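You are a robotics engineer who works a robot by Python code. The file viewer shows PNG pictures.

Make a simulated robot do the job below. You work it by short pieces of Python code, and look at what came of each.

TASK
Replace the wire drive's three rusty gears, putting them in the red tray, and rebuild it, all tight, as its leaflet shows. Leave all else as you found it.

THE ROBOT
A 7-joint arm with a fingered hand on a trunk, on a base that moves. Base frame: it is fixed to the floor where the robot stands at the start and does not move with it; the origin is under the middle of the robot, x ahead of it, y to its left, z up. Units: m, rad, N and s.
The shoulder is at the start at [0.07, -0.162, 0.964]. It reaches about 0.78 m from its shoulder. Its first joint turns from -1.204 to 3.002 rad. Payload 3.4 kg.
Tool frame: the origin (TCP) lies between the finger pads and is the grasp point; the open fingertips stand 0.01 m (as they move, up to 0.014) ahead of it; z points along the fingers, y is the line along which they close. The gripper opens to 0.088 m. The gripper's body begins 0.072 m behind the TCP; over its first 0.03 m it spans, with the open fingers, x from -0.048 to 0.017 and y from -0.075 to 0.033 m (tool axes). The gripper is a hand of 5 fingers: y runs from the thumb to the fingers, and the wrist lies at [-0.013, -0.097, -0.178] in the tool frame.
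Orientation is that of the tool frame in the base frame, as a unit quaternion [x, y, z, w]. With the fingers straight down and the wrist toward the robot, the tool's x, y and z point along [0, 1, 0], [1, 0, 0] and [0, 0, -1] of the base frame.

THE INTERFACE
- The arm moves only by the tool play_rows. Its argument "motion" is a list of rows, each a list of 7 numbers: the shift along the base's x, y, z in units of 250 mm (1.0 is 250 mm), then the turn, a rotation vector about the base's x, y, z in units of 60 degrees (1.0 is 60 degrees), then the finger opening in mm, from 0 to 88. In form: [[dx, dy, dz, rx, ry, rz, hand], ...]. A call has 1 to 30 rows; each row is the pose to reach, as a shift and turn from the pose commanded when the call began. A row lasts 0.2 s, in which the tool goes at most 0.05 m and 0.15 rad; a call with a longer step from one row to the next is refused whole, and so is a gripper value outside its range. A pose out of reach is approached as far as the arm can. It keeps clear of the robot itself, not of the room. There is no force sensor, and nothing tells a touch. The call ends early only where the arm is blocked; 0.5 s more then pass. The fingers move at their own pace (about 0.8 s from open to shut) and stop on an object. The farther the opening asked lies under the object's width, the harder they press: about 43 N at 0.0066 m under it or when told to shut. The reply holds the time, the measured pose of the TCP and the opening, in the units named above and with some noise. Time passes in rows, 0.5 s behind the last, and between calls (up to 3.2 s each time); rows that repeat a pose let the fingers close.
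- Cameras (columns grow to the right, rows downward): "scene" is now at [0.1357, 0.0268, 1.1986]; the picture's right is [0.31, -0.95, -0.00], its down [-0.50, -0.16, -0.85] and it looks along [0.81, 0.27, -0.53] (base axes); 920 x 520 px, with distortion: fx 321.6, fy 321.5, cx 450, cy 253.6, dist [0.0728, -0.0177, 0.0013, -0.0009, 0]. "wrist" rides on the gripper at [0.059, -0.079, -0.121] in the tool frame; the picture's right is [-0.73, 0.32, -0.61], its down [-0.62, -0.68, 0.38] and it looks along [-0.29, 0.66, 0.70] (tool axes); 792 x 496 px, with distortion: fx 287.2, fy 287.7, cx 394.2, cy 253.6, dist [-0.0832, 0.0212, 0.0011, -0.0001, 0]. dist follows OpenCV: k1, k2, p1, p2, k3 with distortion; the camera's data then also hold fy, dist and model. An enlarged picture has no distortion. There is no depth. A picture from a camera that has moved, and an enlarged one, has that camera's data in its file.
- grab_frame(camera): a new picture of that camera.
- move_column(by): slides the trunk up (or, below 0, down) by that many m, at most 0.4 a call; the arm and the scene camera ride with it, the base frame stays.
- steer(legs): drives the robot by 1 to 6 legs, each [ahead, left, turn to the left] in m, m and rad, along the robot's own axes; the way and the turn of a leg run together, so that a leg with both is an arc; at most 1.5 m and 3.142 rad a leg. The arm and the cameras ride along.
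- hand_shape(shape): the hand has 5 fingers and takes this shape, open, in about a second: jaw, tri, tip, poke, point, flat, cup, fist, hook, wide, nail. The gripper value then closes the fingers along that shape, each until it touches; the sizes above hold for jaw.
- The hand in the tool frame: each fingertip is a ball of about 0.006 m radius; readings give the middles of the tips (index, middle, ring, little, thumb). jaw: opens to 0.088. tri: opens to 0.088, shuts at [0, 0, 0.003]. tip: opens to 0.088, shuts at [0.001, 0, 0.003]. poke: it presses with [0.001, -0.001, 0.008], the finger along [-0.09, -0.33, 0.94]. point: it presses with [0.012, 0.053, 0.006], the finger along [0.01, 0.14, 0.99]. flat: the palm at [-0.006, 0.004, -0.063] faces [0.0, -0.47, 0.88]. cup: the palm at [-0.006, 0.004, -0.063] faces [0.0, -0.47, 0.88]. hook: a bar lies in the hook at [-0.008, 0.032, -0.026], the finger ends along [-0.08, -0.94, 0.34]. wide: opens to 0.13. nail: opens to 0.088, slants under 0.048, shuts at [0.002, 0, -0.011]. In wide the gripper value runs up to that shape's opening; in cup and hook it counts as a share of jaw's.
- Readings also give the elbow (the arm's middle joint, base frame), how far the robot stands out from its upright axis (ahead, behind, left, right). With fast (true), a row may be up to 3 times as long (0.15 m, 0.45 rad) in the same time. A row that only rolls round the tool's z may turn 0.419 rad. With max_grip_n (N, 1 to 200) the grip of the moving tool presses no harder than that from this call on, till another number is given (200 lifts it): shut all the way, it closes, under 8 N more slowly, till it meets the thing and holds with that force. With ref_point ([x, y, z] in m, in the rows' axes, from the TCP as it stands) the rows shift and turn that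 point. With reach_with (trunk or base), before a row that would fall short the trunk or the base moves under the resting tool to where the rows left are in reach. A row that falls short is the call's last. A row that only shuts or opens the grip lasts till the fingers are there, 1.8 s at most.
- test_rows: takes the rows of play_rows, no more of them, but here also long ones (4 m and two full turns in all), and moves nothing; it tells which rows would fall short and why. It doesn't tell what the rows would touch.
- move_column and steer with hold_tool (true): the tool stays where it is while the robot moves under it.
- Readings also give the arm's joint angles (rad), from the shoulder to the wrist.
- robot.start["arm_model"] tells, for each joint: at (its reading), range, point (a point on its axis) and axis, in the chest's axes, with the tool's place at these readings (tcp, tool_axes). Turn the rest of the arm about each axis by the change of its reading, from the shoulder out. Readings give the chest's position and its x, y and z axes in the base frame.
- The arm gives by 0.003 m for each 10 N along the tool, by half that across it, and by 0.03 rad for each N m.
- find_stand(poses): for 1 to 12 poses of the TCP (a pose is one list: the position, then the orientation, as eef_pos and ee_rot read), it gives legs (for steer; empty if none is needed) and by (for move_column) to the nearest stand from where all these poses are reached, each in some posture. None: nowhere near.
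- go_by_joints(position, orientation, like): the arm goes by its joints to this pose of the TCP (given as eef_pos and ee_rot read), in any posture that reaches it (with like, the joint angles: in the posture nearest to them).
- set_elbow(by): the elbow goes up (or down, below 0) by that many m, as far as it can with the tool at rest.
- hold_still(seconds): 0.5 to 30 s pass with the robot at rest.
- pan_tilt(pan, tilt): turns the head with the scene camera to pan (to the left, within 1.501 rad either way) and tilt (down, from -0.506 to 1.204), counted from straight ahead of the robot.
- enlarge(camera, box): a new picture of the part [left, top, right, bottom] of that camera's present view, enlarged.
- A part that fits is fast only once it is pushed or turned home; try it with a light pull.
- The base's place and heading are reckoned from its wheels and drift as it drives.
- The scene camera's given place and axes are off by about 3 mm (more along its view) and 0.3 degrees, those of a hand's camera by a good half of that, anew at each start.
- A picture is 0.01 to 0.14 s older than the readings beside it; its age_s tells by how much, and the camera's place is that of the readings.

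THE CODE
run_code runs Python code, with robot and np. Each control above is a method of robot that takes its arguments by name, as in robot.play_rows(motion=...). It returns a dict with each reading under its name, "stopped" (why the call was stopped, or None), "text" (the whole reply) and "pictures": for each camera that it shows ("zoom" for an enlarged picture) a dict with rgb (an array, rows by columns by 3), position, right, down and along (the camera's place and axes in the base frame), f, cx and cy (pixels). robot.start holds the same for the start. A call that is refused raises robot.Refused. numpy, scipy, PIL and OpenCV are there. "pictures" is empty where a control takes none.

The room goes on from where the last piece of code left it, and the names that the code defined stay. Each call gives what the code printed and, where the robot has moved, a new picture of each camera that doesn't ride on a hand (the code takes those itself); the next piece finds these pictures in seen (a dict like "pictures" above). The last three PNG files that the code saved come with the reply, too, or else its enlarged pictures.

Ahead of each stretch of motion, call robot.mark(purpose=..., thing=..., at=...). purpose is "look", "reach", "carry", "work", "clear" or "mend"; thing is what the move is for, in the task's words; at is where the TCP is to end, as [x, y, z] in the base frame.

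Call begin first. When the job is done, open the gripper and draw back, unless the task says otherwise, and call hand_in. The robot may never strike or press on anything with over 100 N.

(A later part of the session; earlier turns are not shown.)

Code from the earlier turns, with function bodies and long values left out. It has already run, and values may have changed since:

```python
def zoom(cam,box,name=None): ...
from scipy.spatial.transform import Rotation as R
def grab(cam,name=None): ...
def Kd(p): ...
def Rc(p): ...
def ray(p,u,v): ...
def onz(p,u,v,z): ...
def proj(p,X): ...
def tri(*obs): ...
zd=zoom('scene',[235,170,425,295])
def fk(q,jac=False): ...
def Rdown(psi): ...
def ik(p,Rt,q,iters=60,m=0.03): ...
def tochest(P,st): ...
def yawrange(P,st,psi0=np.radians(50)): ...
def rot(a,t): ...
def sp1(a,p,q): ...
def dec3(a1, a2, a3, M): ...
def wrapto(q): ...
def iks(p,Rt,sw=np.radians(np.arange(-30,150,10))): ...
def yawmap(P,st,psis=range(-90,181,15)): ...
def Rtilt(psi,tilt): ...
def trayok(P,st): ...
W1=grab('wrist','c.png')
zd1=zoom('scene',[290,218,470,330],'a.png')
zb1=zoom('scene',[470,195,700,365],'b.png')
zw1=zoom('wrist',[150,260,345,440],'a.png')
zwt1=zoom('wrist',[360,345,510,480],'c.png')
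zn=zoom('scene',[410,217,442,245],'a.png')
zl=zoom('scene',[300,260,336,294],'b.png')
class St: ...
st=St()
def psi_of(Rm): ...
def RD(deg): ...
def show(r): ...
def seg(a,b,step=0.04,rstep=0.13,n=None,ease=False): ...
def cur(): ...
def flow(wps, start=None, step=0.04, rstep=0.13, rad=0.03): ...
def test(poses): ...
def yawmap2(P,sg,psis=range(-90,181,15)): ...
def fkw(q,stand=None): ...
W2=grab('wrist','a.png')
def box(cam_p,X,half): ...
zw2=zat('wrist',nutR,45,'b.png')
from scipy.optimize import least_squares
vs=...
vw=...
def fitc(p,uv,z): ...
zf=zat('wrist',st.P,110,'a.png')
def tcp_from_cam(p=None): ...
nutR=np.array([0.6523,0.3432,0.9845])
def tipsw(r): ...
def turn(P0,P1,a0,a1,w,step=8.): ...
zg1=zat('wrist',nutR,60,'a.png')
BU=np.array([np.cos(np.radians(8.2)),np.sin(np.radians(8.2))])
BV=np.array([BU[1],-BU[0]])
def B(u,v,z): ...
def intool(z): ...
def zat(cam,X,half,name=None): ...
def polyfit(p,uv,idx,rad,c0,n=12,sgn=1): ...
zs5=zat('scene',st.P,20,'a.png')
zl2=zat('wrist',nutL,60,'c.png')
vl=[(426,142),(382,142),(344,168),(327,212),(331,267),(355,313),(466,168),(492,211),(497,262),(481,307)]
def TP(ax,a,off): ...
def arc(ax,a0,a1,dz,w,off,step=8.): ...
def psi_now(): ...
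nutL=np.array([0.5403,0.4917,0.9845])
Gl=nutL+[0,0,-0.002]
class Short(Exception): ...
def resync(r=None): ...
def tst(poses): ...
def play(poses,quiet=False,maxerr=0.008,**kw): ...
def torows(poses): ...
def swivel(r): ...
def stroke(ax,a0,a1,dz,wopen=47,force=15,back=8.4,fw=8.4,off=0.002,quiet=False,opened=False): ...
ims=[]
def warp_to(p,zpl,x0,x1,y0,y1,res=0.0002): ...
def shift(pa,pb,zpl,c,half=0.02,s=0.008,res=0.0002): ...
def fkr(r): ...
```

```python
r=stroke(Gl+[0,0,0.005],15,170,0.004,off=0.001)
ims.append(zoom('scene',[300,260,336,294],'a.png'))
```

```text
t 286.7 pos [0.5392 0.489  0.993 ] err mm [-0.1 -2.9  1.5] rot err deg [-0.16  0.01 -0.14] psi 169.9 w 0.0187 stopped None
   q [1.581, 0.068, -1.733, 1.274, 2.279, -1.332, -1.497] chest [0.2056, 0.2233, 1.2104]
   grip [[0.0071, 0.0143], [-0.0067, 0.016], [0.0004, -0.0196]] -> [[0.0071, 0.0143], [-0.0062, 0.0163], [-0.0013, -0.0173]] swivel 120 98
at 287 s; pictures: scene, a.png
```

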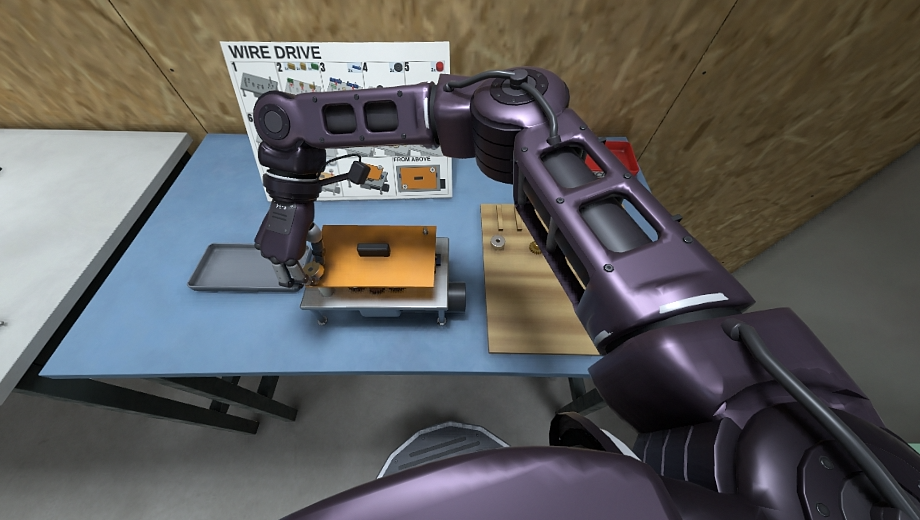

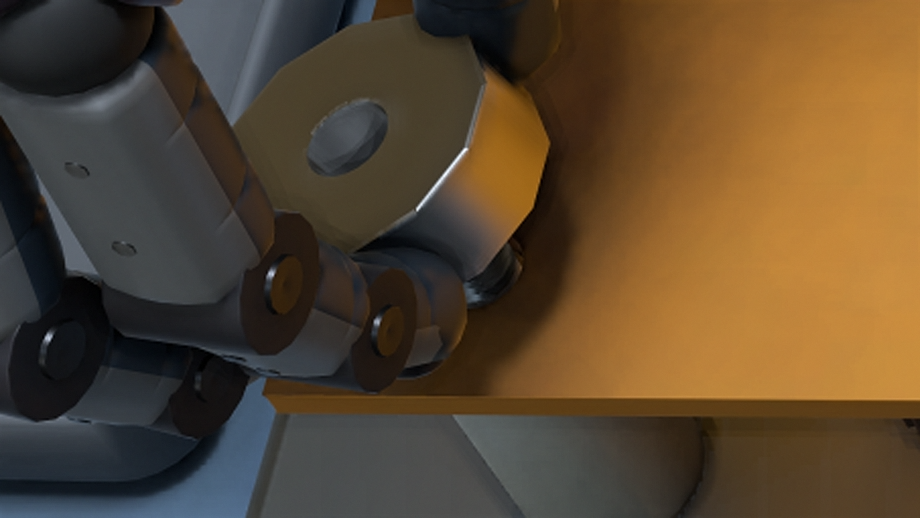

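```python
pB=B(0.135,0.165,0.8705)
robot.mark(purpose='carry',thing='left cover nut',at=list(pB))
r=play(seg(cur(),(st.P+[0,0,0.03],RD(165),0),step=0.012));print(r['fingertips'])
zq=zat('wrist',st.P,60,'a.png')
zs=zat('scene',st.P,22,'b.png')
```

```text
t 288.4 pos [0.5384 0.4926 1.0197] err mm [-0.9  0.7 -1.8] rot err deg [-0.16  0.02 -0.27] psi 164.7 w 0.0187 stopped None
   q [1.665, 0.099, -1.733, 1.337, 2.337, -1.285, -1.393] chest [0.2059, 0.2233, 1.2037]
[[0.0071, 0.0124, 0.003], [-0.0075, 0.0172, 0.0032], [-0.0212, -0.0026, -0.0541], [-0.031, -0.0041, -0.0602], [-0.0017, -0.0179, 0.0023]]
at 288 s; pictures: scene, a.png, b.png
```

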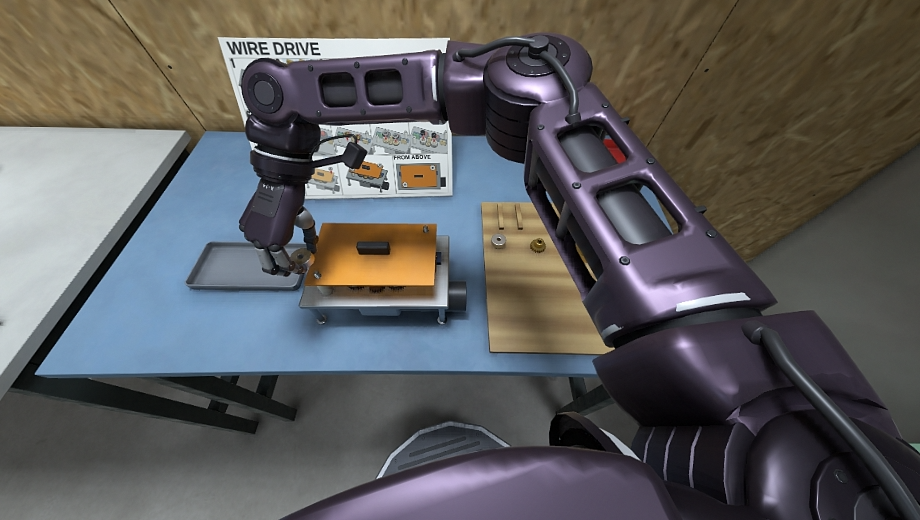

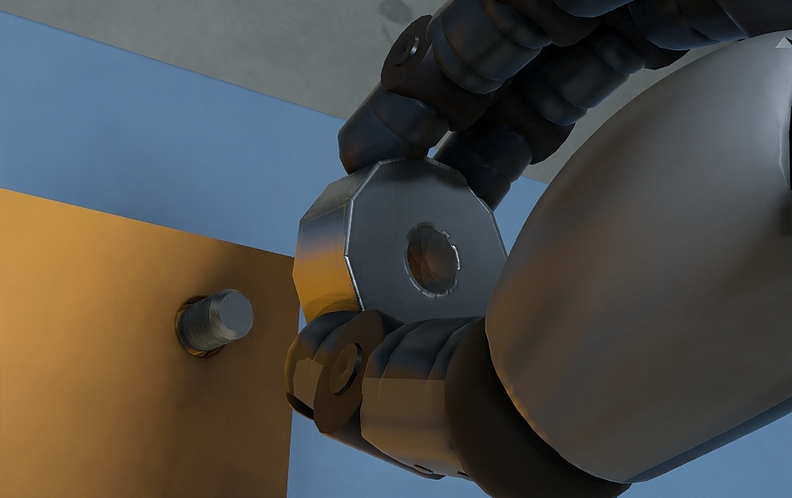

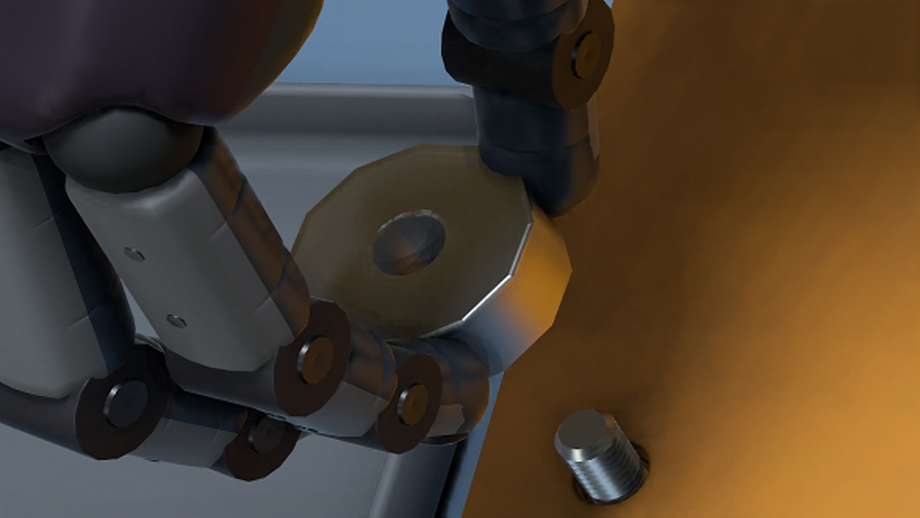

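```python
ps=flow([(np.array([0.60,0.30,1.03]),RD(125),0),(np.r_[pB[:2]+[0,0.02],0.99],RD(95),0),(pB+[0,0,0.02],RD(90),0)],step=0.04,rad=0.07)
ps+=seg(ps[-1],(pB,RD(90),0),step=0.007)
r=play(ps);print(r['fingertips'])
za=zat('wrist',st.P,60,'a.png')
def release(w,force=3):
    play([(st.P,st.R,0)],quiet=True,max_grip_n=force)
    return play([(st.P,st.R,w)],quiet=True)
robot.mark(purpose='clear',thing='left cover nut',at=list(pB+[0,0,0.05]))
r=release(46)
zb=zat('wrist',st.P,60,'b.png')
```

```text
t 292.5 pos [0.651  0.0673 0.8706] err mm [-3.5  0.6  0.1] rot err deg [-0.11 -0.23 -0.11] psi 89.9 w 0.0191 stopped None
   q [1.529, 1.51, -2.108, 1.852, 2.129, -0.667, -1.288] chest [0.205, 0.2208, 1.2073]
[[0.0071, 0.0124, 0.003], [-0.0077, 0.0168, 0.0029], [-0.0212, -0.0026, -0.0541], [-0.031, -0.0041, -0.0602], [0.0009, -0.0173, 0.0021]]
at 295 s; pictures: scene, a.png, b.png
```

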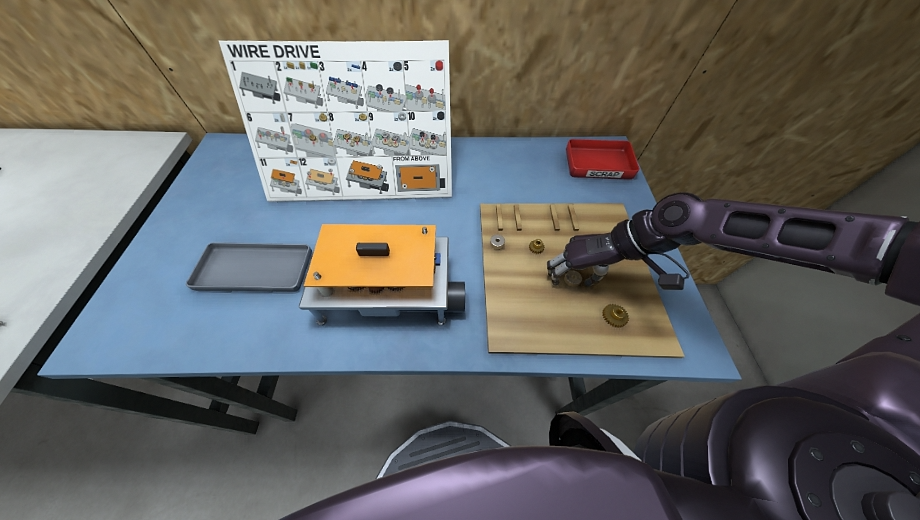

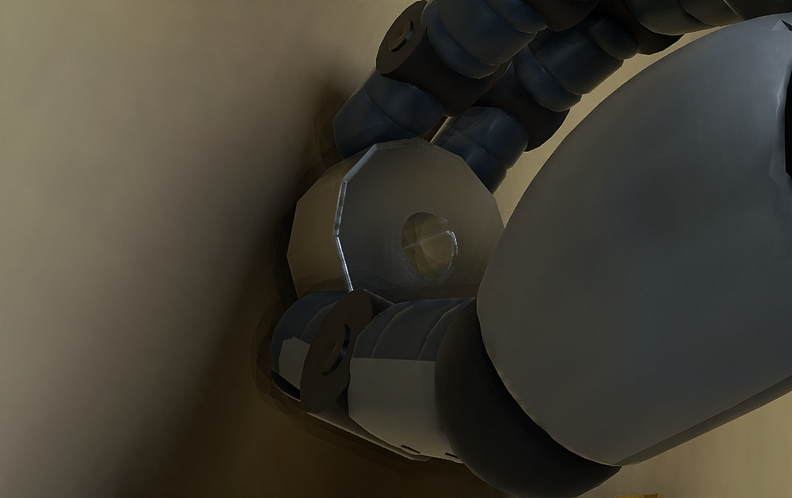

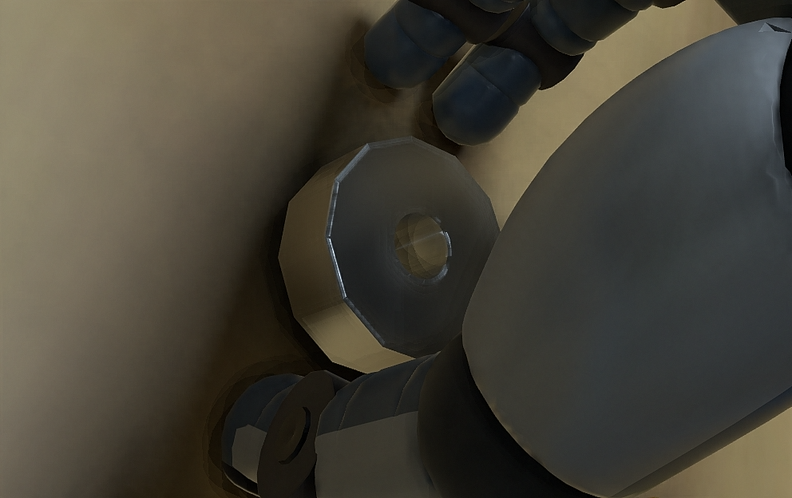

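```python
zsR=zat('scene',[0.6523,0.344,0.975],12,'a.png');zsL=zat('scene',[0.5403,0.4917,0.975],12,'b.png');zhd=zat('scene',[0.596,0.418,0.98],16,'c.png')
zdC=zoom('scene',[290,218,470,330])
```

```text
at 295 s; pictures: a.png, b.png, c.png
```

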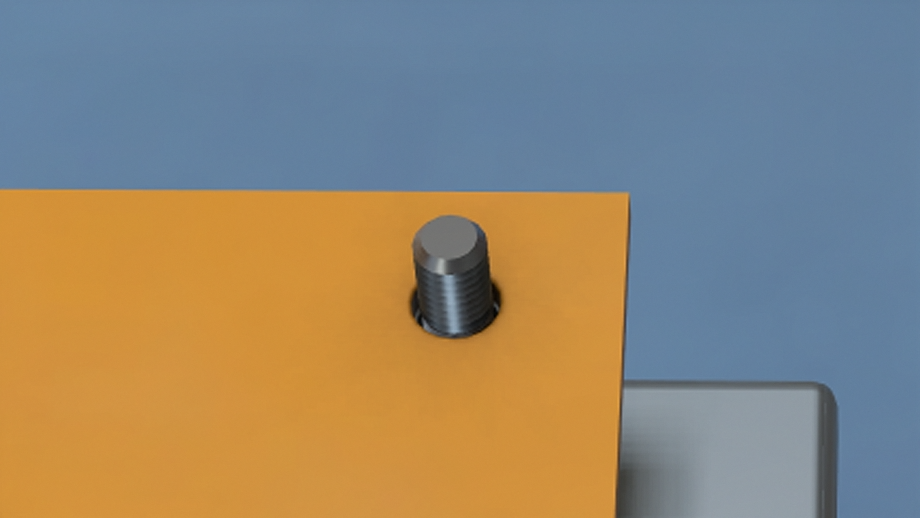

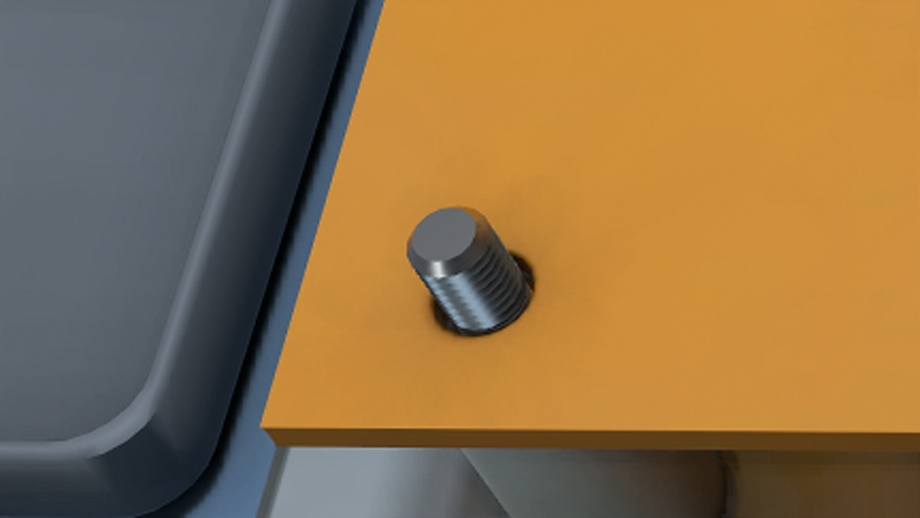

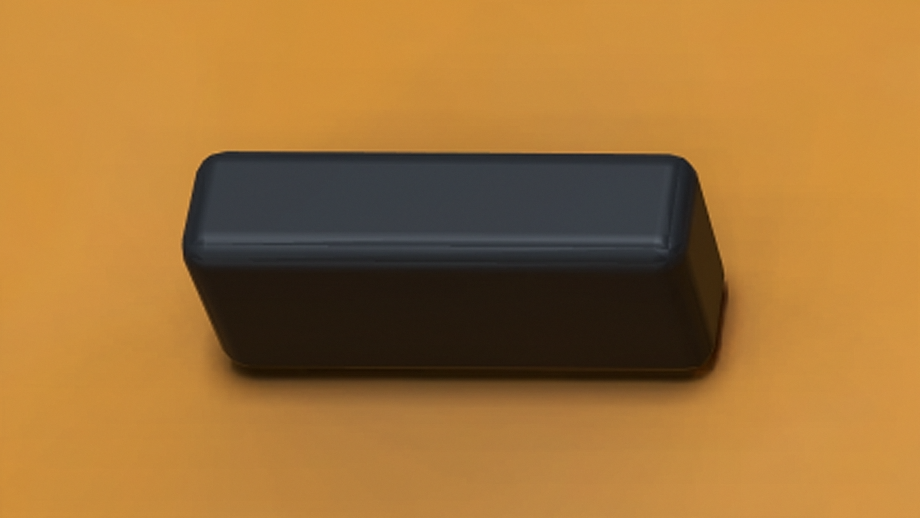

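```python
print('holeR',onz(zsR,455,302,0.968),'topR',onz(zsR,449,238,0.979),onz(zsR,449,238,0.980))
print('holeL',onz(zsL,483,292,0.968),'topL',onz(zsL,444,234,0.979),onz(zsL,444,234,0.980))
print('studL by both',tri((zsL,444,234),(zq,236,311)))
for z in (0.986,0.988,0.99): print('handle',z,[onz(zhd,u,v,z)[:2] for u,v in [(198,153),(694,156),(685,258),(183,255)]],onz(zhd,440,203,z))
print('front bottom',onz(zhd,470,367,0.968))
Hc=(nutL+nutR)/2;print(Hc)
Gc=np.array([Hc[0],Hc[1],0.9835])
robot.mark(purpose='reach',thing='cover',at=list(Gc))
ps=flow([(st.P+[0,0,0.07],RD(88),44),(np.array([0.62,0.20,1.04]),RD(60),40),(Gc+[0,0,0.055],RD(12),36),(Gc+[0,0,0.025],RD(8.2),36)],step=0.04,rad=0.06)
r=play(ps);print(swivel(r))
zc=zat('wrist',Gc,90,'a.png');print(proj(zc,np.r_[Hc[:2],0.988]),zc['tcp'][0])
```

```text
holeR [0.6519 0.345  0.968 ] topR [0.6519 0.3449 0.979 ] [0.6511 0.3447 0.98  ]
holeL [0.5405 0.4918 0.968 ] topL [0.5406 0.4918 0.979 ] [0.5401 0.4912 0.98  ]
studL by both (array([0.5398, 0.4907, 0.9805]), [0.0002, 0.0002])
handle 0.986 [array([0.6008, 0.4451]), array([0.6077, 0.3958]), array([0.5955, 0.3936]), array([0.5886, 0.4428])] [0.5984 0.4194 0.986 ]
handle 0.988 [array([0.5995, 0.4442]), array([0.6063, 0.3951]), array([0.5942, 0.3929]), array([0.5873, 0.4419])] [0.5971 0.4186 0.988 ]
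handle 0.99 [array([0.5982, 0.4433]), array([0.605 , 0.3944]), array([0.5929, 0.3922]), array([0.5861, 0.441 ])] [0.5958 0.4178 0.99  ]
front bottom [0.5909 0.4178 0.968 ]
[0.5963 0.4174 0.9845]
t 298.5 pos [0.5949 0.4156 1.0085] err mm [-1.4 -1.8  0. ] rot err deg [-0.08 -0.09 -0.01] psi 8.2 w 0.0359 stopped None
   q [2.039, 0.131, -2.108, 2.107, 1.201, -1.328, 2.286] chest [0.2049, 0.2234, 1.2053]
127.09163962986288
[413.3857 236.3592] [0.5961 0.4159 1.0079]
at 298 s; pictures: scene, a.png
```

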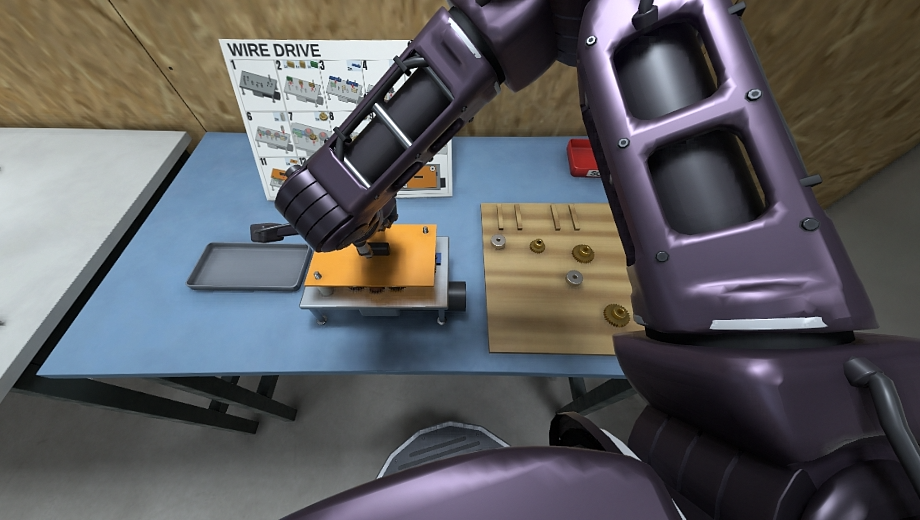

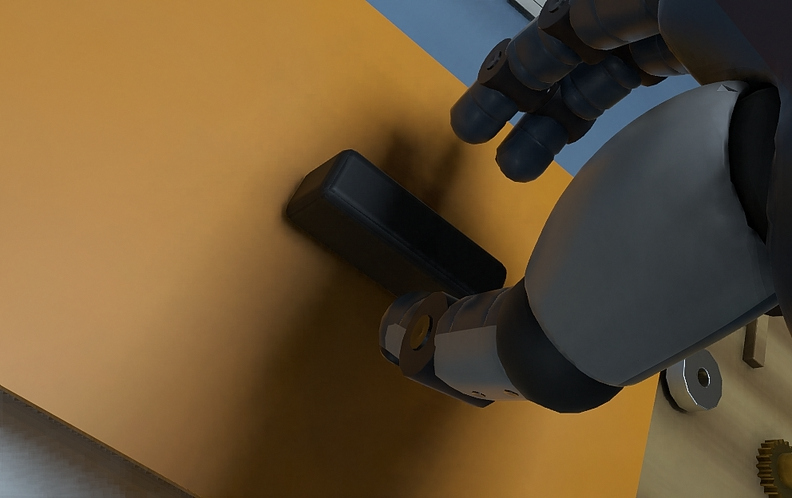

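```python
Gc=np.array([Hc[0],Hc[1]+0.0005,0.982])
r=play(seg(cur(),(Gc,RD(8.2),28),step=0.012)+[(Gc,RD(8.2),0)],max_grip_n=20);print(r['fingertips'])
zcG=zat('wrist',Gc,150,'a.png');WcG=grab('wrist');WcG['tcp']=tcp_from_cam()
pC=B(0.088,0.058,0.875)
robot.mark(purpose='carry',thing='cover',at=list(pC))
r=play(seg(cur(),(Gc+[0,0,0.024],RD(8.2),0),step=0.005));print(r['fingertips'])
zcU=zat('wrist',st.P,150,'b.png')
z=zoom('scene',[290,218,470,330],'c.png')
```

```text
t 301.6 pos [0.5959 0.4188 0.9833] err mm [-0.4  0.9  1.3] rot err deg [-0.09  0.08  0.08] psi 8.3 w 0.0077 stopped None
   q [1.998, 0.094, -2.175, 2.087, 1.14, -1.292, 2.34] chest [0.206, 0.2252, 1.2071]
[[0.0058, 0.0103, 0.0051], [-0.0086, 0.0098, 0.0025], [-0.0214, -0.0058, -0.0534], [-0.0299, -0.0061, -0.0581], [-0.0002, -0.0113, 0.0022]]
t 302.9 pos [0.5953 0.4167 1.0062] err mm [-1.  -1.2  0.2] rot err deg [-0.09  0.08 -0.01] psi 8.2 w 0.0077 stopped None
   q [2.049, 0.115, -2.131, 2.098, 1.201, -1.304, 2.297] chest [0.2061, 0.2247, 1.2071]
[[0.0044, 0.0102, 0.0045], [-0.0086, 0.0098, 0.0025], [-0.0217, -0.0043, -0.0535], [-0.0308, -0.0053, -0.0586], [-0.0002, -0.0113, 0.0022]]
at 303 s; pictures: scene, a.png, b.png, c.png
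```

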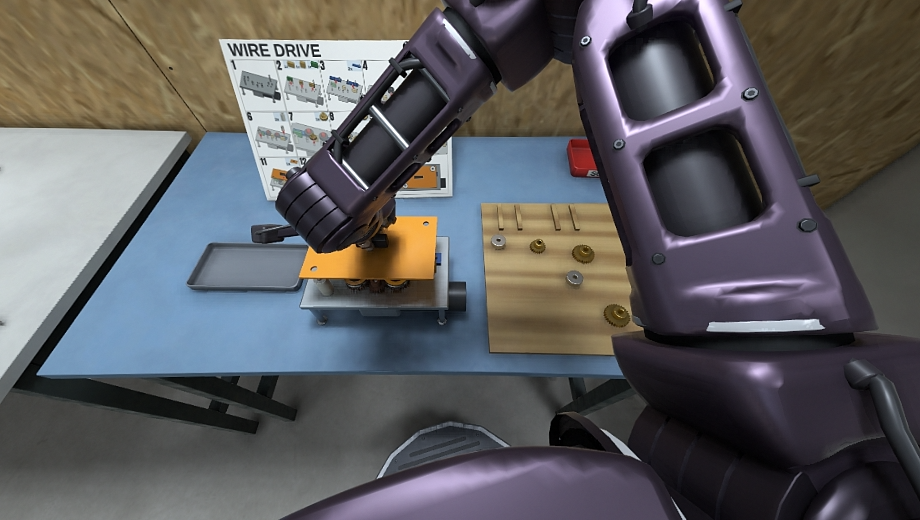

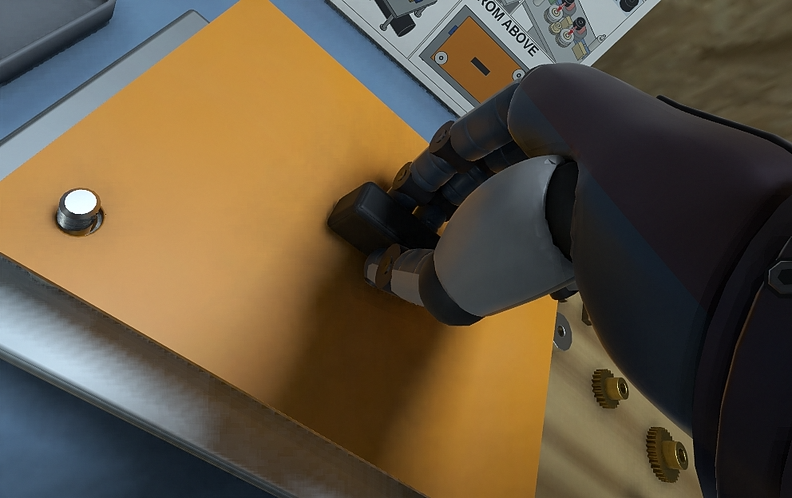

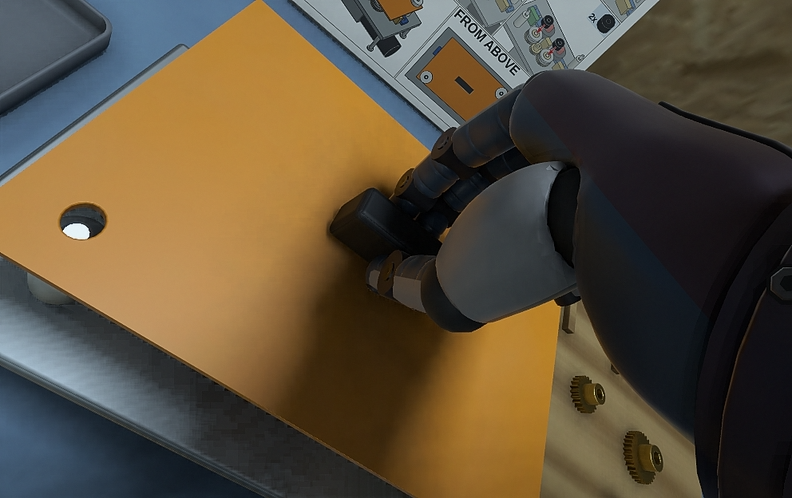

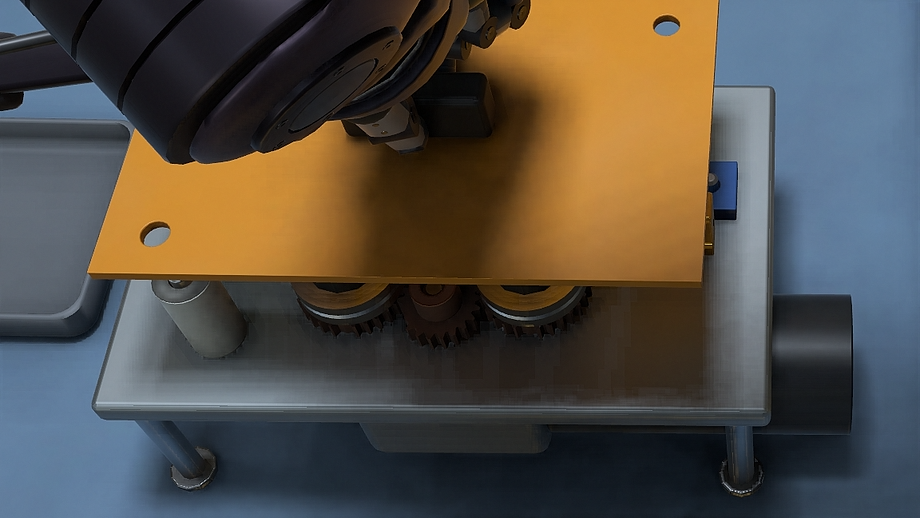

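```python
ps=flow([(Gc+[0,-0.01,0.05],RD(12),0),(np.r_[pC[:2]+[0,0.01],1.02],RD(92),0),(pC+[0,0,0.06],RD(98.2),0),(pC+[0,0,0.012],RD(98.2),0)],step=0.03,rad=0.05)
ps+=seg(ps[-1],(pC,RD(98.2),0),step=0.006)
r=play(ps);print(r['fingertips'],swivel(r))
robot.mark(purpose='clear',thing='cover',at=list(pC+[0,0,0.05]))
r=release(36)
zc2=zat('wrist',st.P,150,'a.png')
zdO=zoom('scene',[300,225,455,315],'b.png')
zgO=zoom('scene',[335,245,420,298],'c.png')
```

```text
t 306.8 pos [0.5921 0.1675 0.8763] err mm [-0.6  1.6  1.3] rot err deg [ 0.    0.   -0.05] psi 98.1 w 0.0074 stopped None
   q [1.716, 1.312, -2.353, 2.149, 1.745, -0.475, -0.801] chest [0.2054, 0.2217, 1.2044]
[[0.0044, 0.0102, 0.0045], [-0.01, 0.0094, 0.0039], [-0.0209, -0.0043, -0.0548], [-0.0308, -0.0053, -0.0586], [-0.0013, -0.0118, 0.0022]] 115.4660456439307
at 310 s; pictures: scene, a.png, b.png, c.png
```

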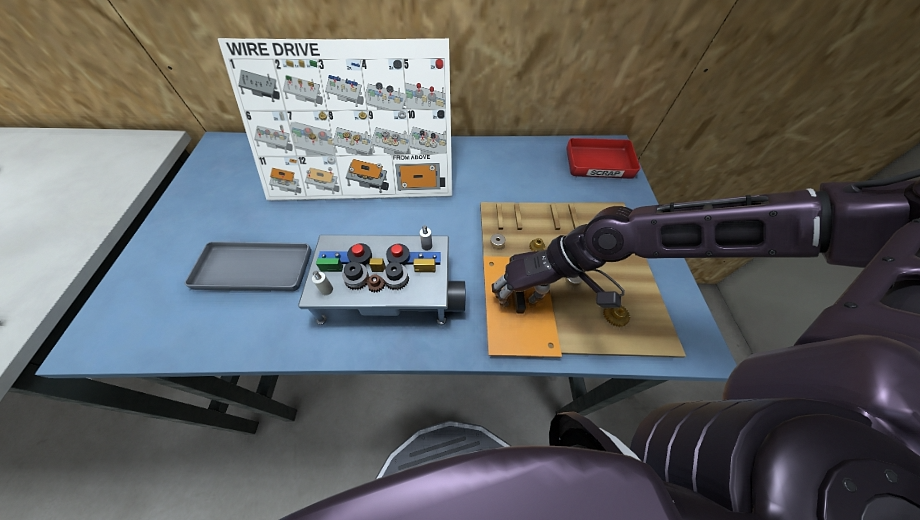

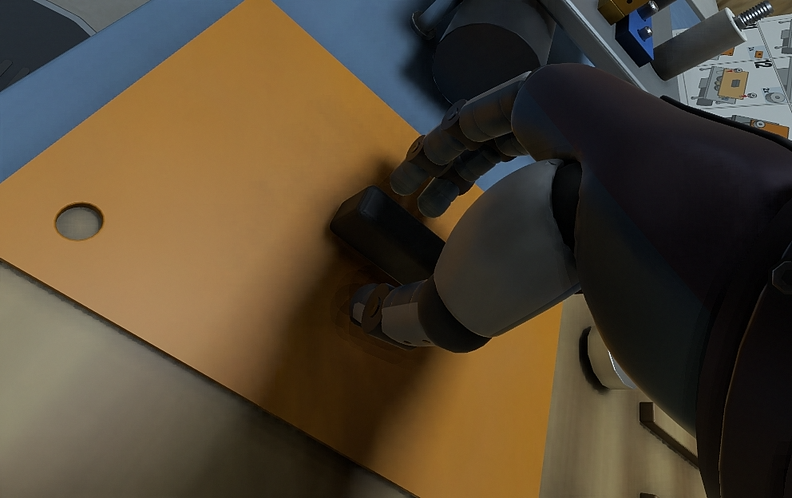

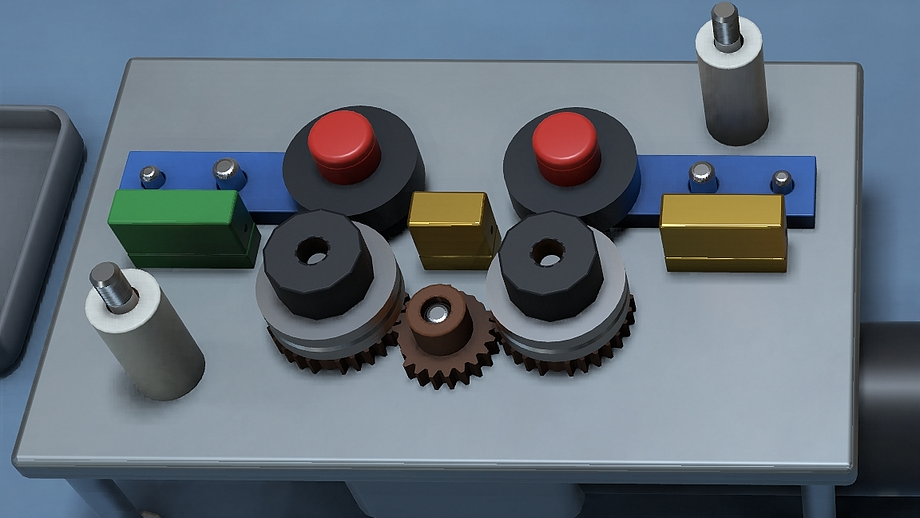

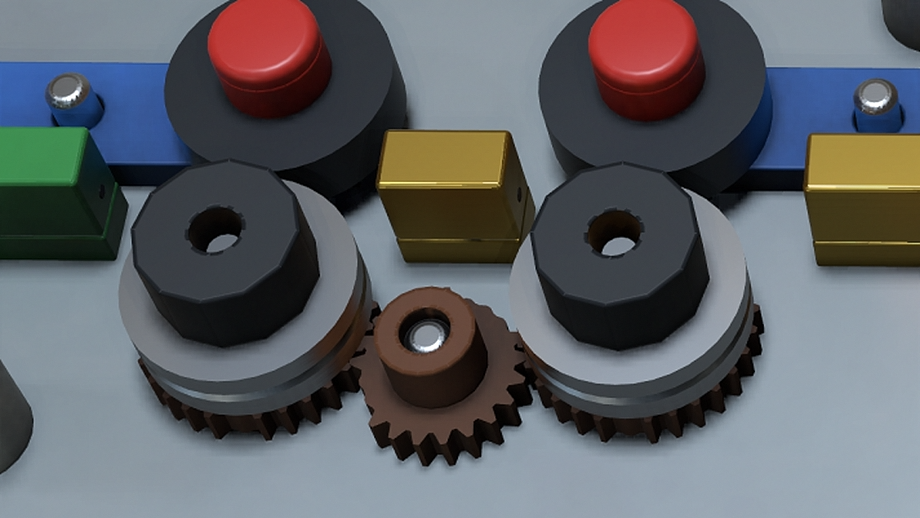

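```python
zkL=zoom('scene',[336,256,376,292],'a.png');zkR=zoom('scene',[376,256,416,292],'b.png');zpn=zoom('scene',[362,272,390,295],'c.png')
SO=grab('scene')
DO=np.array([0.5962,0.4184]);ang=np.arctan2(0.4918-0.345,0.5405-0.6519);print(np.degrees(ang))
def D(X): X=np.array(X);return np.array([(X[:2]-DO)@BU,(X[:2]-DO)@BV,X[2]])*1e3
print('studs',D([0.6519,0.345,0.979]),D([0.5405,0.4918,0.979]))
for n,uv in dict(FL=(13,462),FR=(856,472),BR=(862,64),BL=(130,59)).items(): print(n,D(onz(zdO,*uv,0.9215)))
```

```text
127.19324786335369
studs [ 44.6616  80.594  979.    ] [-44.6616 -80.594  979.    ]
FL [ -73.3506 -119.2931  921.5   ]
FR [-75.6805 119.8046 921.5   ]
BR [ 68.2533 120.5382 921.5   ]
BL [  69.6933 -118.5232  921.5   ]
at 310 s; pictures: a.png, b.png, c.png
```

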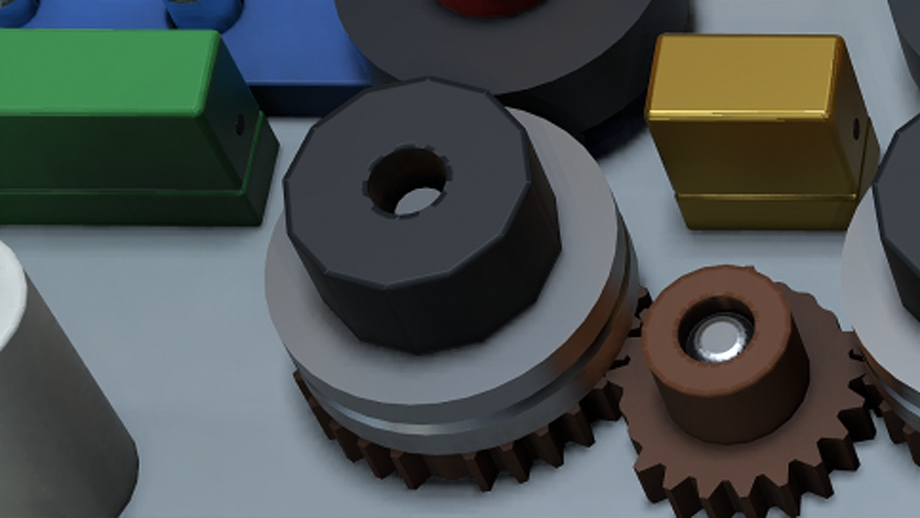

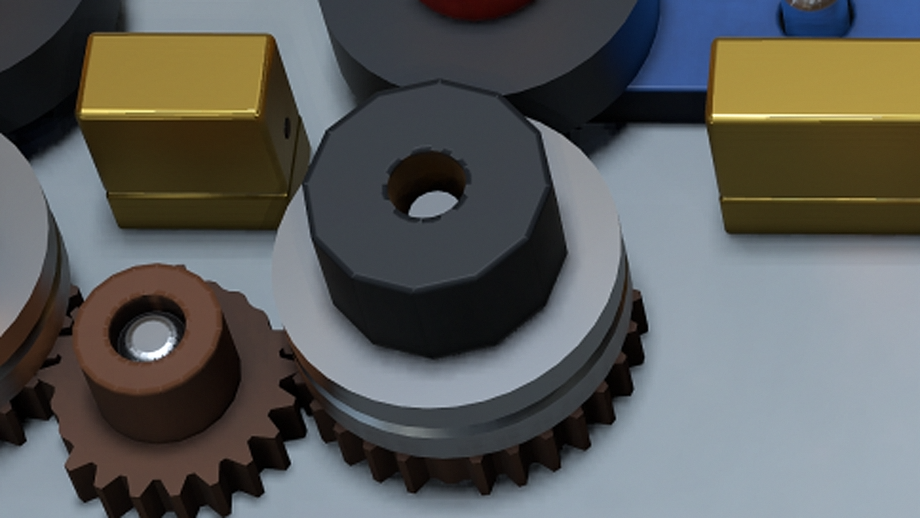

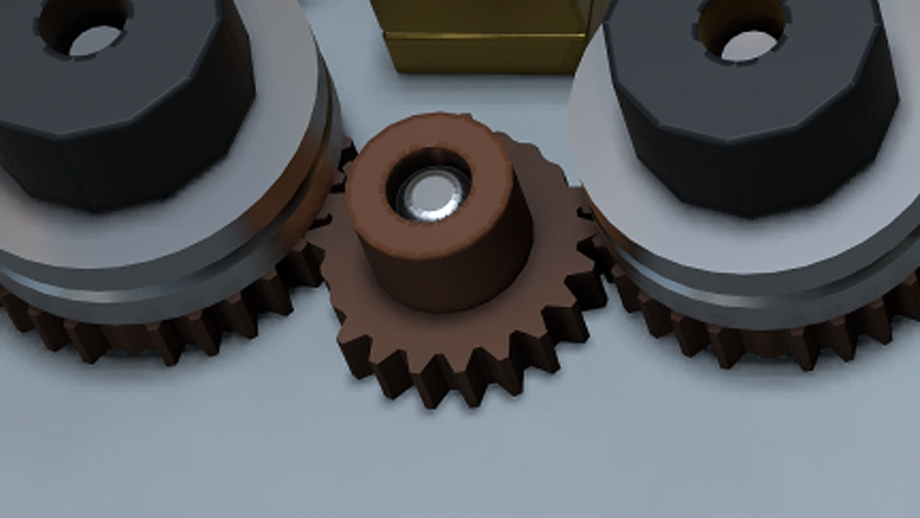

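```python
kR=[(440,78),(499,94),(541,134),(553,190),(532,245),(482,282),(413,292),(352,276),(311,236),(303,180),(326,124),(376,89)]
kL=[(428,76),(490,92),(527,131),(533,185),(506,241),(453,277),(387,288),(325,273),(287,233),(283,178),(311,122),(365,86)]
rollR=[(272,268),(281,310),(310,363),(360,394),(428,408),(500,396),(565,358),(607,305),(622,240),(606,182),(565,137)]
rollL=[(264,278),(274,327),(310,375),(395,404),(470,392),(540,358),(595,296),(619,225),(600,165),(555,123)]
pinT=[(346,190),(365,138),(432,112),(492,132),(514,180),(492,232),(425,256),(366,236)]
for z in (0.953,0.956,0.959): 
    for n,p,uv in (('kR',zkR,kR),('kL',zkL,kL)):
        a=fitc(p,uv,z);print(n,z,a[0],D(np.r_[a[0][:2],z]))
for z in (0.940,0.9425,0.945):
    for n,p,uv in (('rR',zkR,rollR),('rL',zkL,rollL),('pin',zpn,pinT)):
        a=fitc(p,uv,z);print(n,z,a[0],D(np.r_[a[0][:2],z]),round(a[1]*1e3,2))
def dz(p,top,bot,ztop):
    X=onz(p,*top,ztop);s=least_squares(lambda h:proj(p,X-[0,0,h[0]])-bot,[0.01]);return s.x[0],s.fun
print('knob h',dz(zkR,(413,291),(436,357),0.956),'roller h',dz(zkR,(428,408),(446,458),0.9425),'tooth',dz(zpn,(438,355),(455,392),0.93),dz(zpn,(420,374),(432,409),0.93),'hub',dz(zpn,(425,256),(448,313),0.942))
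print('pin tooth bottoms',fitc(zpn,[(355,379),(391,401),(432,409),(475,407),(518,394),(557,372),(590,341),(605,306)],0.9215)[0])
print('gearR bottoms',fitc(zkR,[(349,463),(380,483),(417,493),(487,494),(523,485),(557,470),(587,450),(612,424),(632,395),(645,363),(648,330)],0.9215)[0])
print('gearL bottoms',fitc(zkL,[(350,461),(380,479),(413,488),(488,491),(523,482),(557,467),(592,446),(617,418)],0.9215)[0])
print('pinion top from old view',tri((zd,404,211),(zpn,429,183)))
print('red caps',[D(onz(zdO,*uv,0.957)) for uv in ((342,140),(565,141))])
```

```text
kR 0.953 [0.5785 0.3835 0.0144] [-22.5199  32.0561 953.    ]
kL 0.953 [0.5694 0.45   0.0143] [-22.0226 -35.0691 953.    ]
kR 0.956 [0.5768 0.3826 0.0143] [-24.3295  32.6792 956.    ]
kL 0.956 [0.5678 0.4487 0.0142] [-23.8355 -34.     956.    ]
kR 0.959 [0.5751 0.3817 0.0142] [-26.1391  33.3023 959.    ]
kL 0.959 [0.5661 0.4473 0.0141] [-25.6484 -32.9309 959.    ]
rR 0.94 [0.577  0.3826 0.0202] [-24.15    32.6515 940.    ] 0.24
rL 0.94 [0.5683 0.4492 0.0203] [-23.2677 -34.4461 940.    ] 0.33
pin 0.94 [0.5626 0.4144 0.0086] [-33.8516  -0.8574 940.    ] 0.51
rR 0.9425 [0.5756 0.3819 0.0201] [-25.607  33.153 942.5  ] 0.23
rL 0.9425 [0.5669 0.4481 0.0202] [-24.7294 -33.5835 942.5   ] 0.33
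pin 0.9425 [0.5613 0.4135 0.0086] [-35.2564  -0.1756 942.5   ] 0.5
rR 0.945 [0.5742 0.3812 0.0199] [-27.064   33.6545 945.    ] 0.23
rL 0.945 [0.5656 0.4471 0.02  ] [-26.1912 -32.7208 945.    ] 0.33
pin 0.945 [0.56   0.4127 0.0085] [-36.6612   0.5063 945.    ] 0.5
knob h (np.float64(0.015280616029432845), array([-2.8668,  0.8589])) roller h (np.float64(0.012190941172307459), array([-2.3214,  0.713 ])) tooth (np.float64(0.008335623490215565), array([-1.1551,  0.4863])) (np.float64(0.007550490821930163), array([ 2.6246, -1.1287])) hub (np.float64(0.012150476691066706), array([ 0.4422, -0.182 ]))
pin tooth bottoms [0.5618 0.4141 0.0157]
gearR bottoms [0.5762 0.3823 0.0211]
gearL bottoms [0.567  0.4483 0.021 ]
pinion top from old view (array([0.5604, 0.4136, 0.9435]), [0.0005, 0.0005])
red caps [array([ 13.3137, -31.5236, 957.    ]), array([ 13.13  ,  33.9937, 957.    ])]
at 310 s; pictures: none, as the robot has not moved
```

```python
def onplane_tool(p,u,v,tcp,xv):
    a,b=tcp;o,d=ray(p,u,v);o=b.T@(o-a);d=b.T@d;return (o+d*(xv-o[0])/d[0])*1e3
tc=zs5['tcp']
for n,uv,xv in (('idx DIP',(331,281),0.014),('idx PIP',(305,206),0.014),('idx PIP out',(262,206),0.014),('idx DIP out',(294,281),0.014),('thumb IP',(655,260),0.008),('thumb IP out',(703,262),0.008),('thumb MCP out',(782,140),0.0)):
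    print(n,onplane_tool(zs5,*uv,tc,xv))
zh_=zat('scene',st.P+[0,0,0.03],45,'a.png');print(st.last['fingertips'],st.last['width'])
zhw=zat('wrist',st.P+[0,0,0.01],90,'b.png')
```

```text
idx DIP [14.     20.1708 -6.8422]
idx PIP [ 14.      26.1193 -25.0527]
idx PIP out [ 14.      32.5579 -23.7538]
idx DIP out [14.     25.8248 -5.6589]
thumb IP [  8.     -28.533  -14.3584]
thumb IP out [  8.     -35.7129 -15.3252]
thumb MCP out [  0.     -43.3046 -37.1355]
[[0.0067, 0.0242, 0.0044], [-0.0083, 0.0246, 0.0031], [-0.0213, -0.0065, -0.0467], [-0.0299, -0.007, -0.0521], [-0.0009, -0.0253, 0.0034]] 0.0356
at 310 s; pictures: a.png, b.png
```

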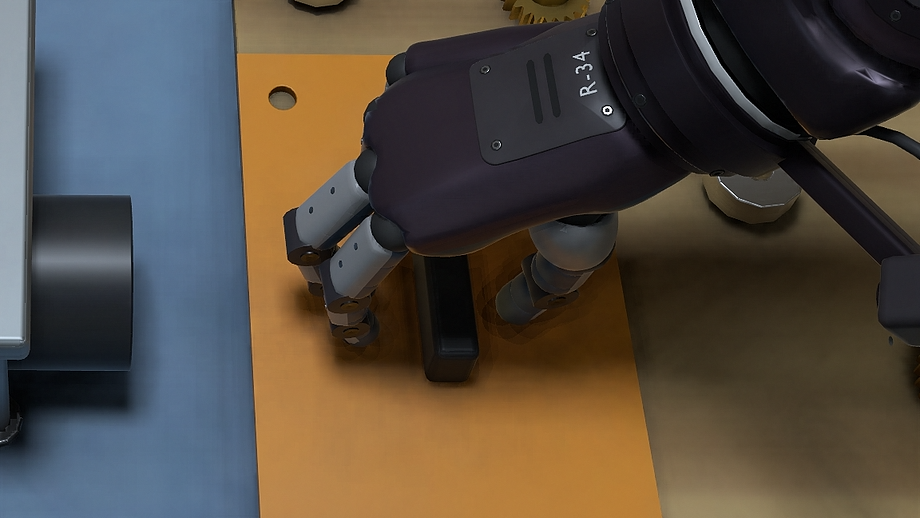

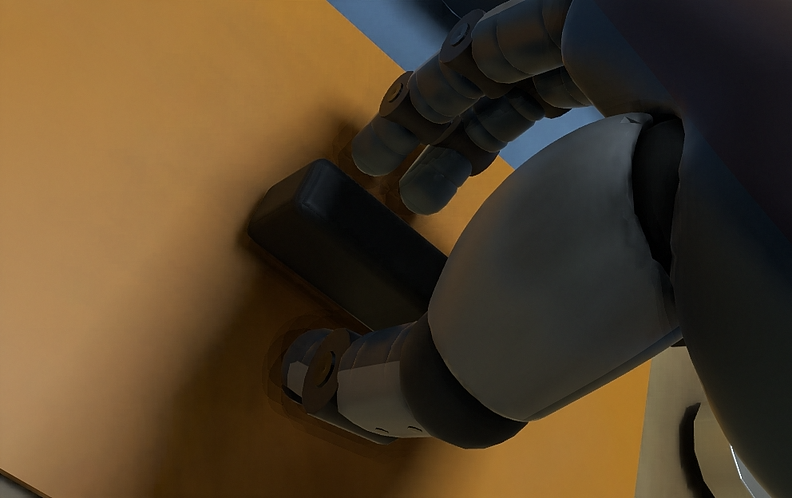

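```python
axR=np.array([0.5758,0.3820]);axL=np.array([0.5669,0.4481]);axP=np.array([0.5615,0.4137])
Gk=np.r_[axR,0.956]
robot.mark(purpose='reach',thing='right black knob',at=list(Gk))
ps=flow([(st.P+[0,0,0.06],RD(96),37),(np.array([0.585,0.23,1.0]),RD(80),38),(Gk+[0,0,0.045],RD(48),38),(TP(Gk,45,0.001)+[0,0,0.02],RD(45),38)],step=0.035,rad=0.05)
r=play(ps);print(swivel(r))
zk=zat('wrist',Gk,70,'a.png');print(proj(zk,np.r_[axR,0.958]),zk['tcp'][0])
```

```text
t 312.4 pos [0.5745 0.3849 0.9767] err mm [-2.   2.2  0.7] rot err deg [-0.15 -0.06 -0.18] psi 44.8 w 0.0358 stopped None
   q [1.71, 0.511, -1.944, 2.33, 0.771, -1.248, 1.646] chest [0.2061, 0.2225, 1.2075]
105.48440586660489
[406.8993 239.9225] [0.5746 0.3825 0.9767]
at 312 s; pictures: scene, a.png
```

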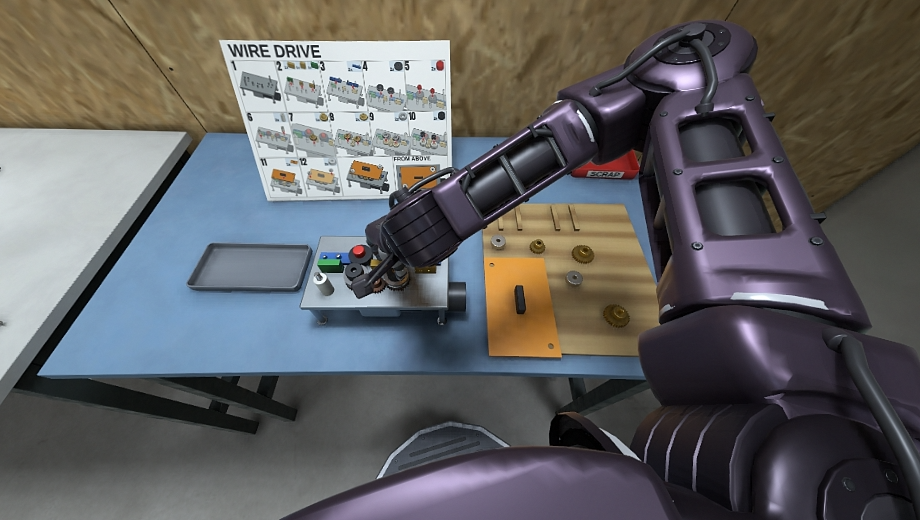

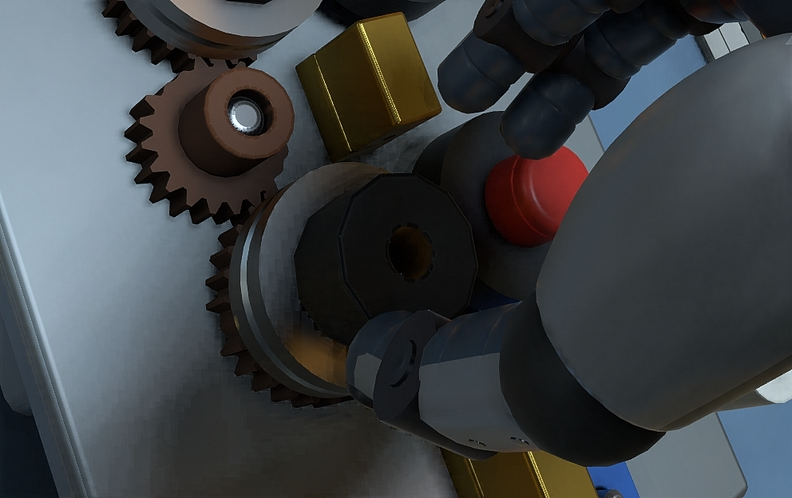

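```python
def cen(p,uv,z): a=fitc(p,uv,z)[0];return proj(p,np.r_[a[:2],z])
zg0=None
OBS=[(zw1,(606,257),'nutR'),(zw1,(273,157),'nutL'),(zw1,(216,158),'cFL'),(zw1,(477,438),'cFR'),(zw1,(424,27),'cBL'),
 (zwt1,(210,286),'newP'),(zwt1,(289,418),'newF'),(zw2,cen(zw2,vw,0.9845),'nutR'),(zl2,cen(zl2,vl,0.9845),'nutL'),(zl2,(210,256),'cFL'),
 (zq,(236,311),'studL'),(zq,(299,260),'cFL'),(zcG,(80,202),'studL'),(zk,(410,252),'kR'),(zk,(249,112),'pin'),(zg1,(399,238),'nutR'),(zcG,(683,455),'newF'),(zcG,(621,389),'newP'),(zf,(496,457),'newP'),(zf,(252,302),'nutR'),
 (zn,cen(zn,vs,0.9845),'nutR'),(zl,(438,206),'nutL'),(zd1,(121,319),'cFL'),(zd1,(704,323),'cFR'),(zd1,(200,39),'cBL'),(zb1,(328,149),'newP'),(zb1,(467,171),'newF'),(zsL,(444,234),'studL'),(zkR,cen(zkR,kR,0.958),'kR'),(zpn,(429,183),'pin')]
def iswrist(p): return p['rgb'].shape[1]==792
def toolaxes_of(p):
    # tool axes are not known for a turned enlargement: use the stored pose
    return p['tcp'][1] if 'tcp' in p else None
for p,ref in ((zw1,W1),(zwt1,W1),(zw2,W2),(zf,W2)): p['tcp']=tcp_from_cam(ref)
print([ (np.round(Rc(p)@Rc(W1).T,3)[2]) for p in (zw1,zwt1)])
def corr(p,x):
    q=dict(p)
    if iswrist(p): A=p['tcp'][1];dt=A@x[0:3];dR=R.from_rotvec(A@x[3:6]).as_matrix()
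    else: dt=x[6:9];dR=R.from_rotvec(x[9:12]).as_matrix()
    q['position']=np.array(p['position'])+dt
    for k in ('right','down','along'): q[k]=dR@np.array(p[k])
    return q
def bundle(OBS,sig=0.0003):
    names=sorted({o[2] for o in OBS});X0=np.array([tri(*[(p,*uv) for p,uv,n in OBS if n==k])[0] for k in names])
    def res(y):
        x=y[:12];X=y[12:].reshape(-1,3);out=[]
        for p,uv,n in OBS:
            o,d=ray(corr(p,x),*uv);e=X[names.index(n)]-o;out+=list((e-d*(d@e))/sig)
        return np.r_[out,x[:3]/0.0015,x[3:6]/0.003,x[6:9]/0.003,x[9:12]/0.005]
    s=least_squares(res,np.r_[np.zeros(12),X0.ravel()],x_scale=1e-3,loss='soft_l1',f_scale=2)
    e=np.linalg.norm(s.fun[:-12].reshape(-1,3),axis=1)*sig*1e3
    return s.x[:12],dict(zip(names,s.x[12:].reshape(-1,3))),e
for o in OBS:
    if iswrist(o[0]) and 'tcp' not in o[0]: print('no tcp',o[1:])
```

```text
[array([ 0., -0.,  1.]), array([ 0., -0.,  1.])]
no tcp ((399, 238), 'nutR')
at 312 s; pictures: none, as the robot has not moved
```

```python
zg1['tcp']=tcp_from_cam(zg1)
CAL,PTS,e=bundle(OBS)
print('wrist dt',CAL[:3]*1e3,'dR deg',np.degrees(CAL[3:6]),'scene dt',CAL[6:9]*1e3,np.degrees(CAL[9:12]))
for k,v in PTS.items(): print(k,v)
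print([(o[2],round(x,2)) for o,x in zip(OBS,e)])
```

```text
wrist dt [ 1.1423 -2.378  -0.3698] dR deg [-0.101  -0.1675  0.0598] scene dt [-2.2454 -1.0654 -1.261 ] [ 0.0132 -0.1705 -0.1343]
cBL [0.6418 0.5216 0.9682]
cFL [0.5233 0.5061 0.9661]
cFR [0.5497 0.3114 0.9665]
kR [0.5719 0.3788 0.962 ]
newF [0.7215 0.0406 0.8786]
newP [0.7269 0.1299 0.8763]
nutL [0.5402 0.4901 0.9843]
nutR [0.6523 0.3433 0.9829]
pin [0.5553 0.4086 0.9513]
studL [0.5406 0.491  0.9777]
[('nutR', np.float64(0.47)), ('nutL', np.float64(0.3)), ('cFL', np.float64(0.8)), ('cFR', np.float64(0.27)), ('cBL', np.float64(0.52)), ('newP', np.float64(0.45)), ('newF', np.float64(0.38)), ('nutR', np.float64(0.34)), ('nutL', np.float64(0.95)), ('cFL', np.float64(0.33)), ('studL', np.float64(0.12)), ('cFL', np.float64(0.33)), ('studL', np.float64(0.25)), ('kR', np.float64(0.5)), ('pin', np.float64(0.62)), ('nutR', np.float64(0.43)), ('newF', np.float64(0.65)), ('newP', np.float64(1.34)), ('newP', np.float64(1.56)), ('nutR', np.float64(0.1)), ('nutR', np.float64(0.21)), ('nutL', np.float64(0.49)), ('cFL', np.float64(0.1)), ('cFR', np.float64(0.27)), ('cBL', np.float64(0.52)), ('newP', np.float64(0.41)), ('newF', np.float64(0.7)), ('studL', np.float64(0.23)), ('kR', np.float64(0.5)), ('pin', np.float64(0.63))]
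at 312 s; pictures: none, as the robot has not moved
```

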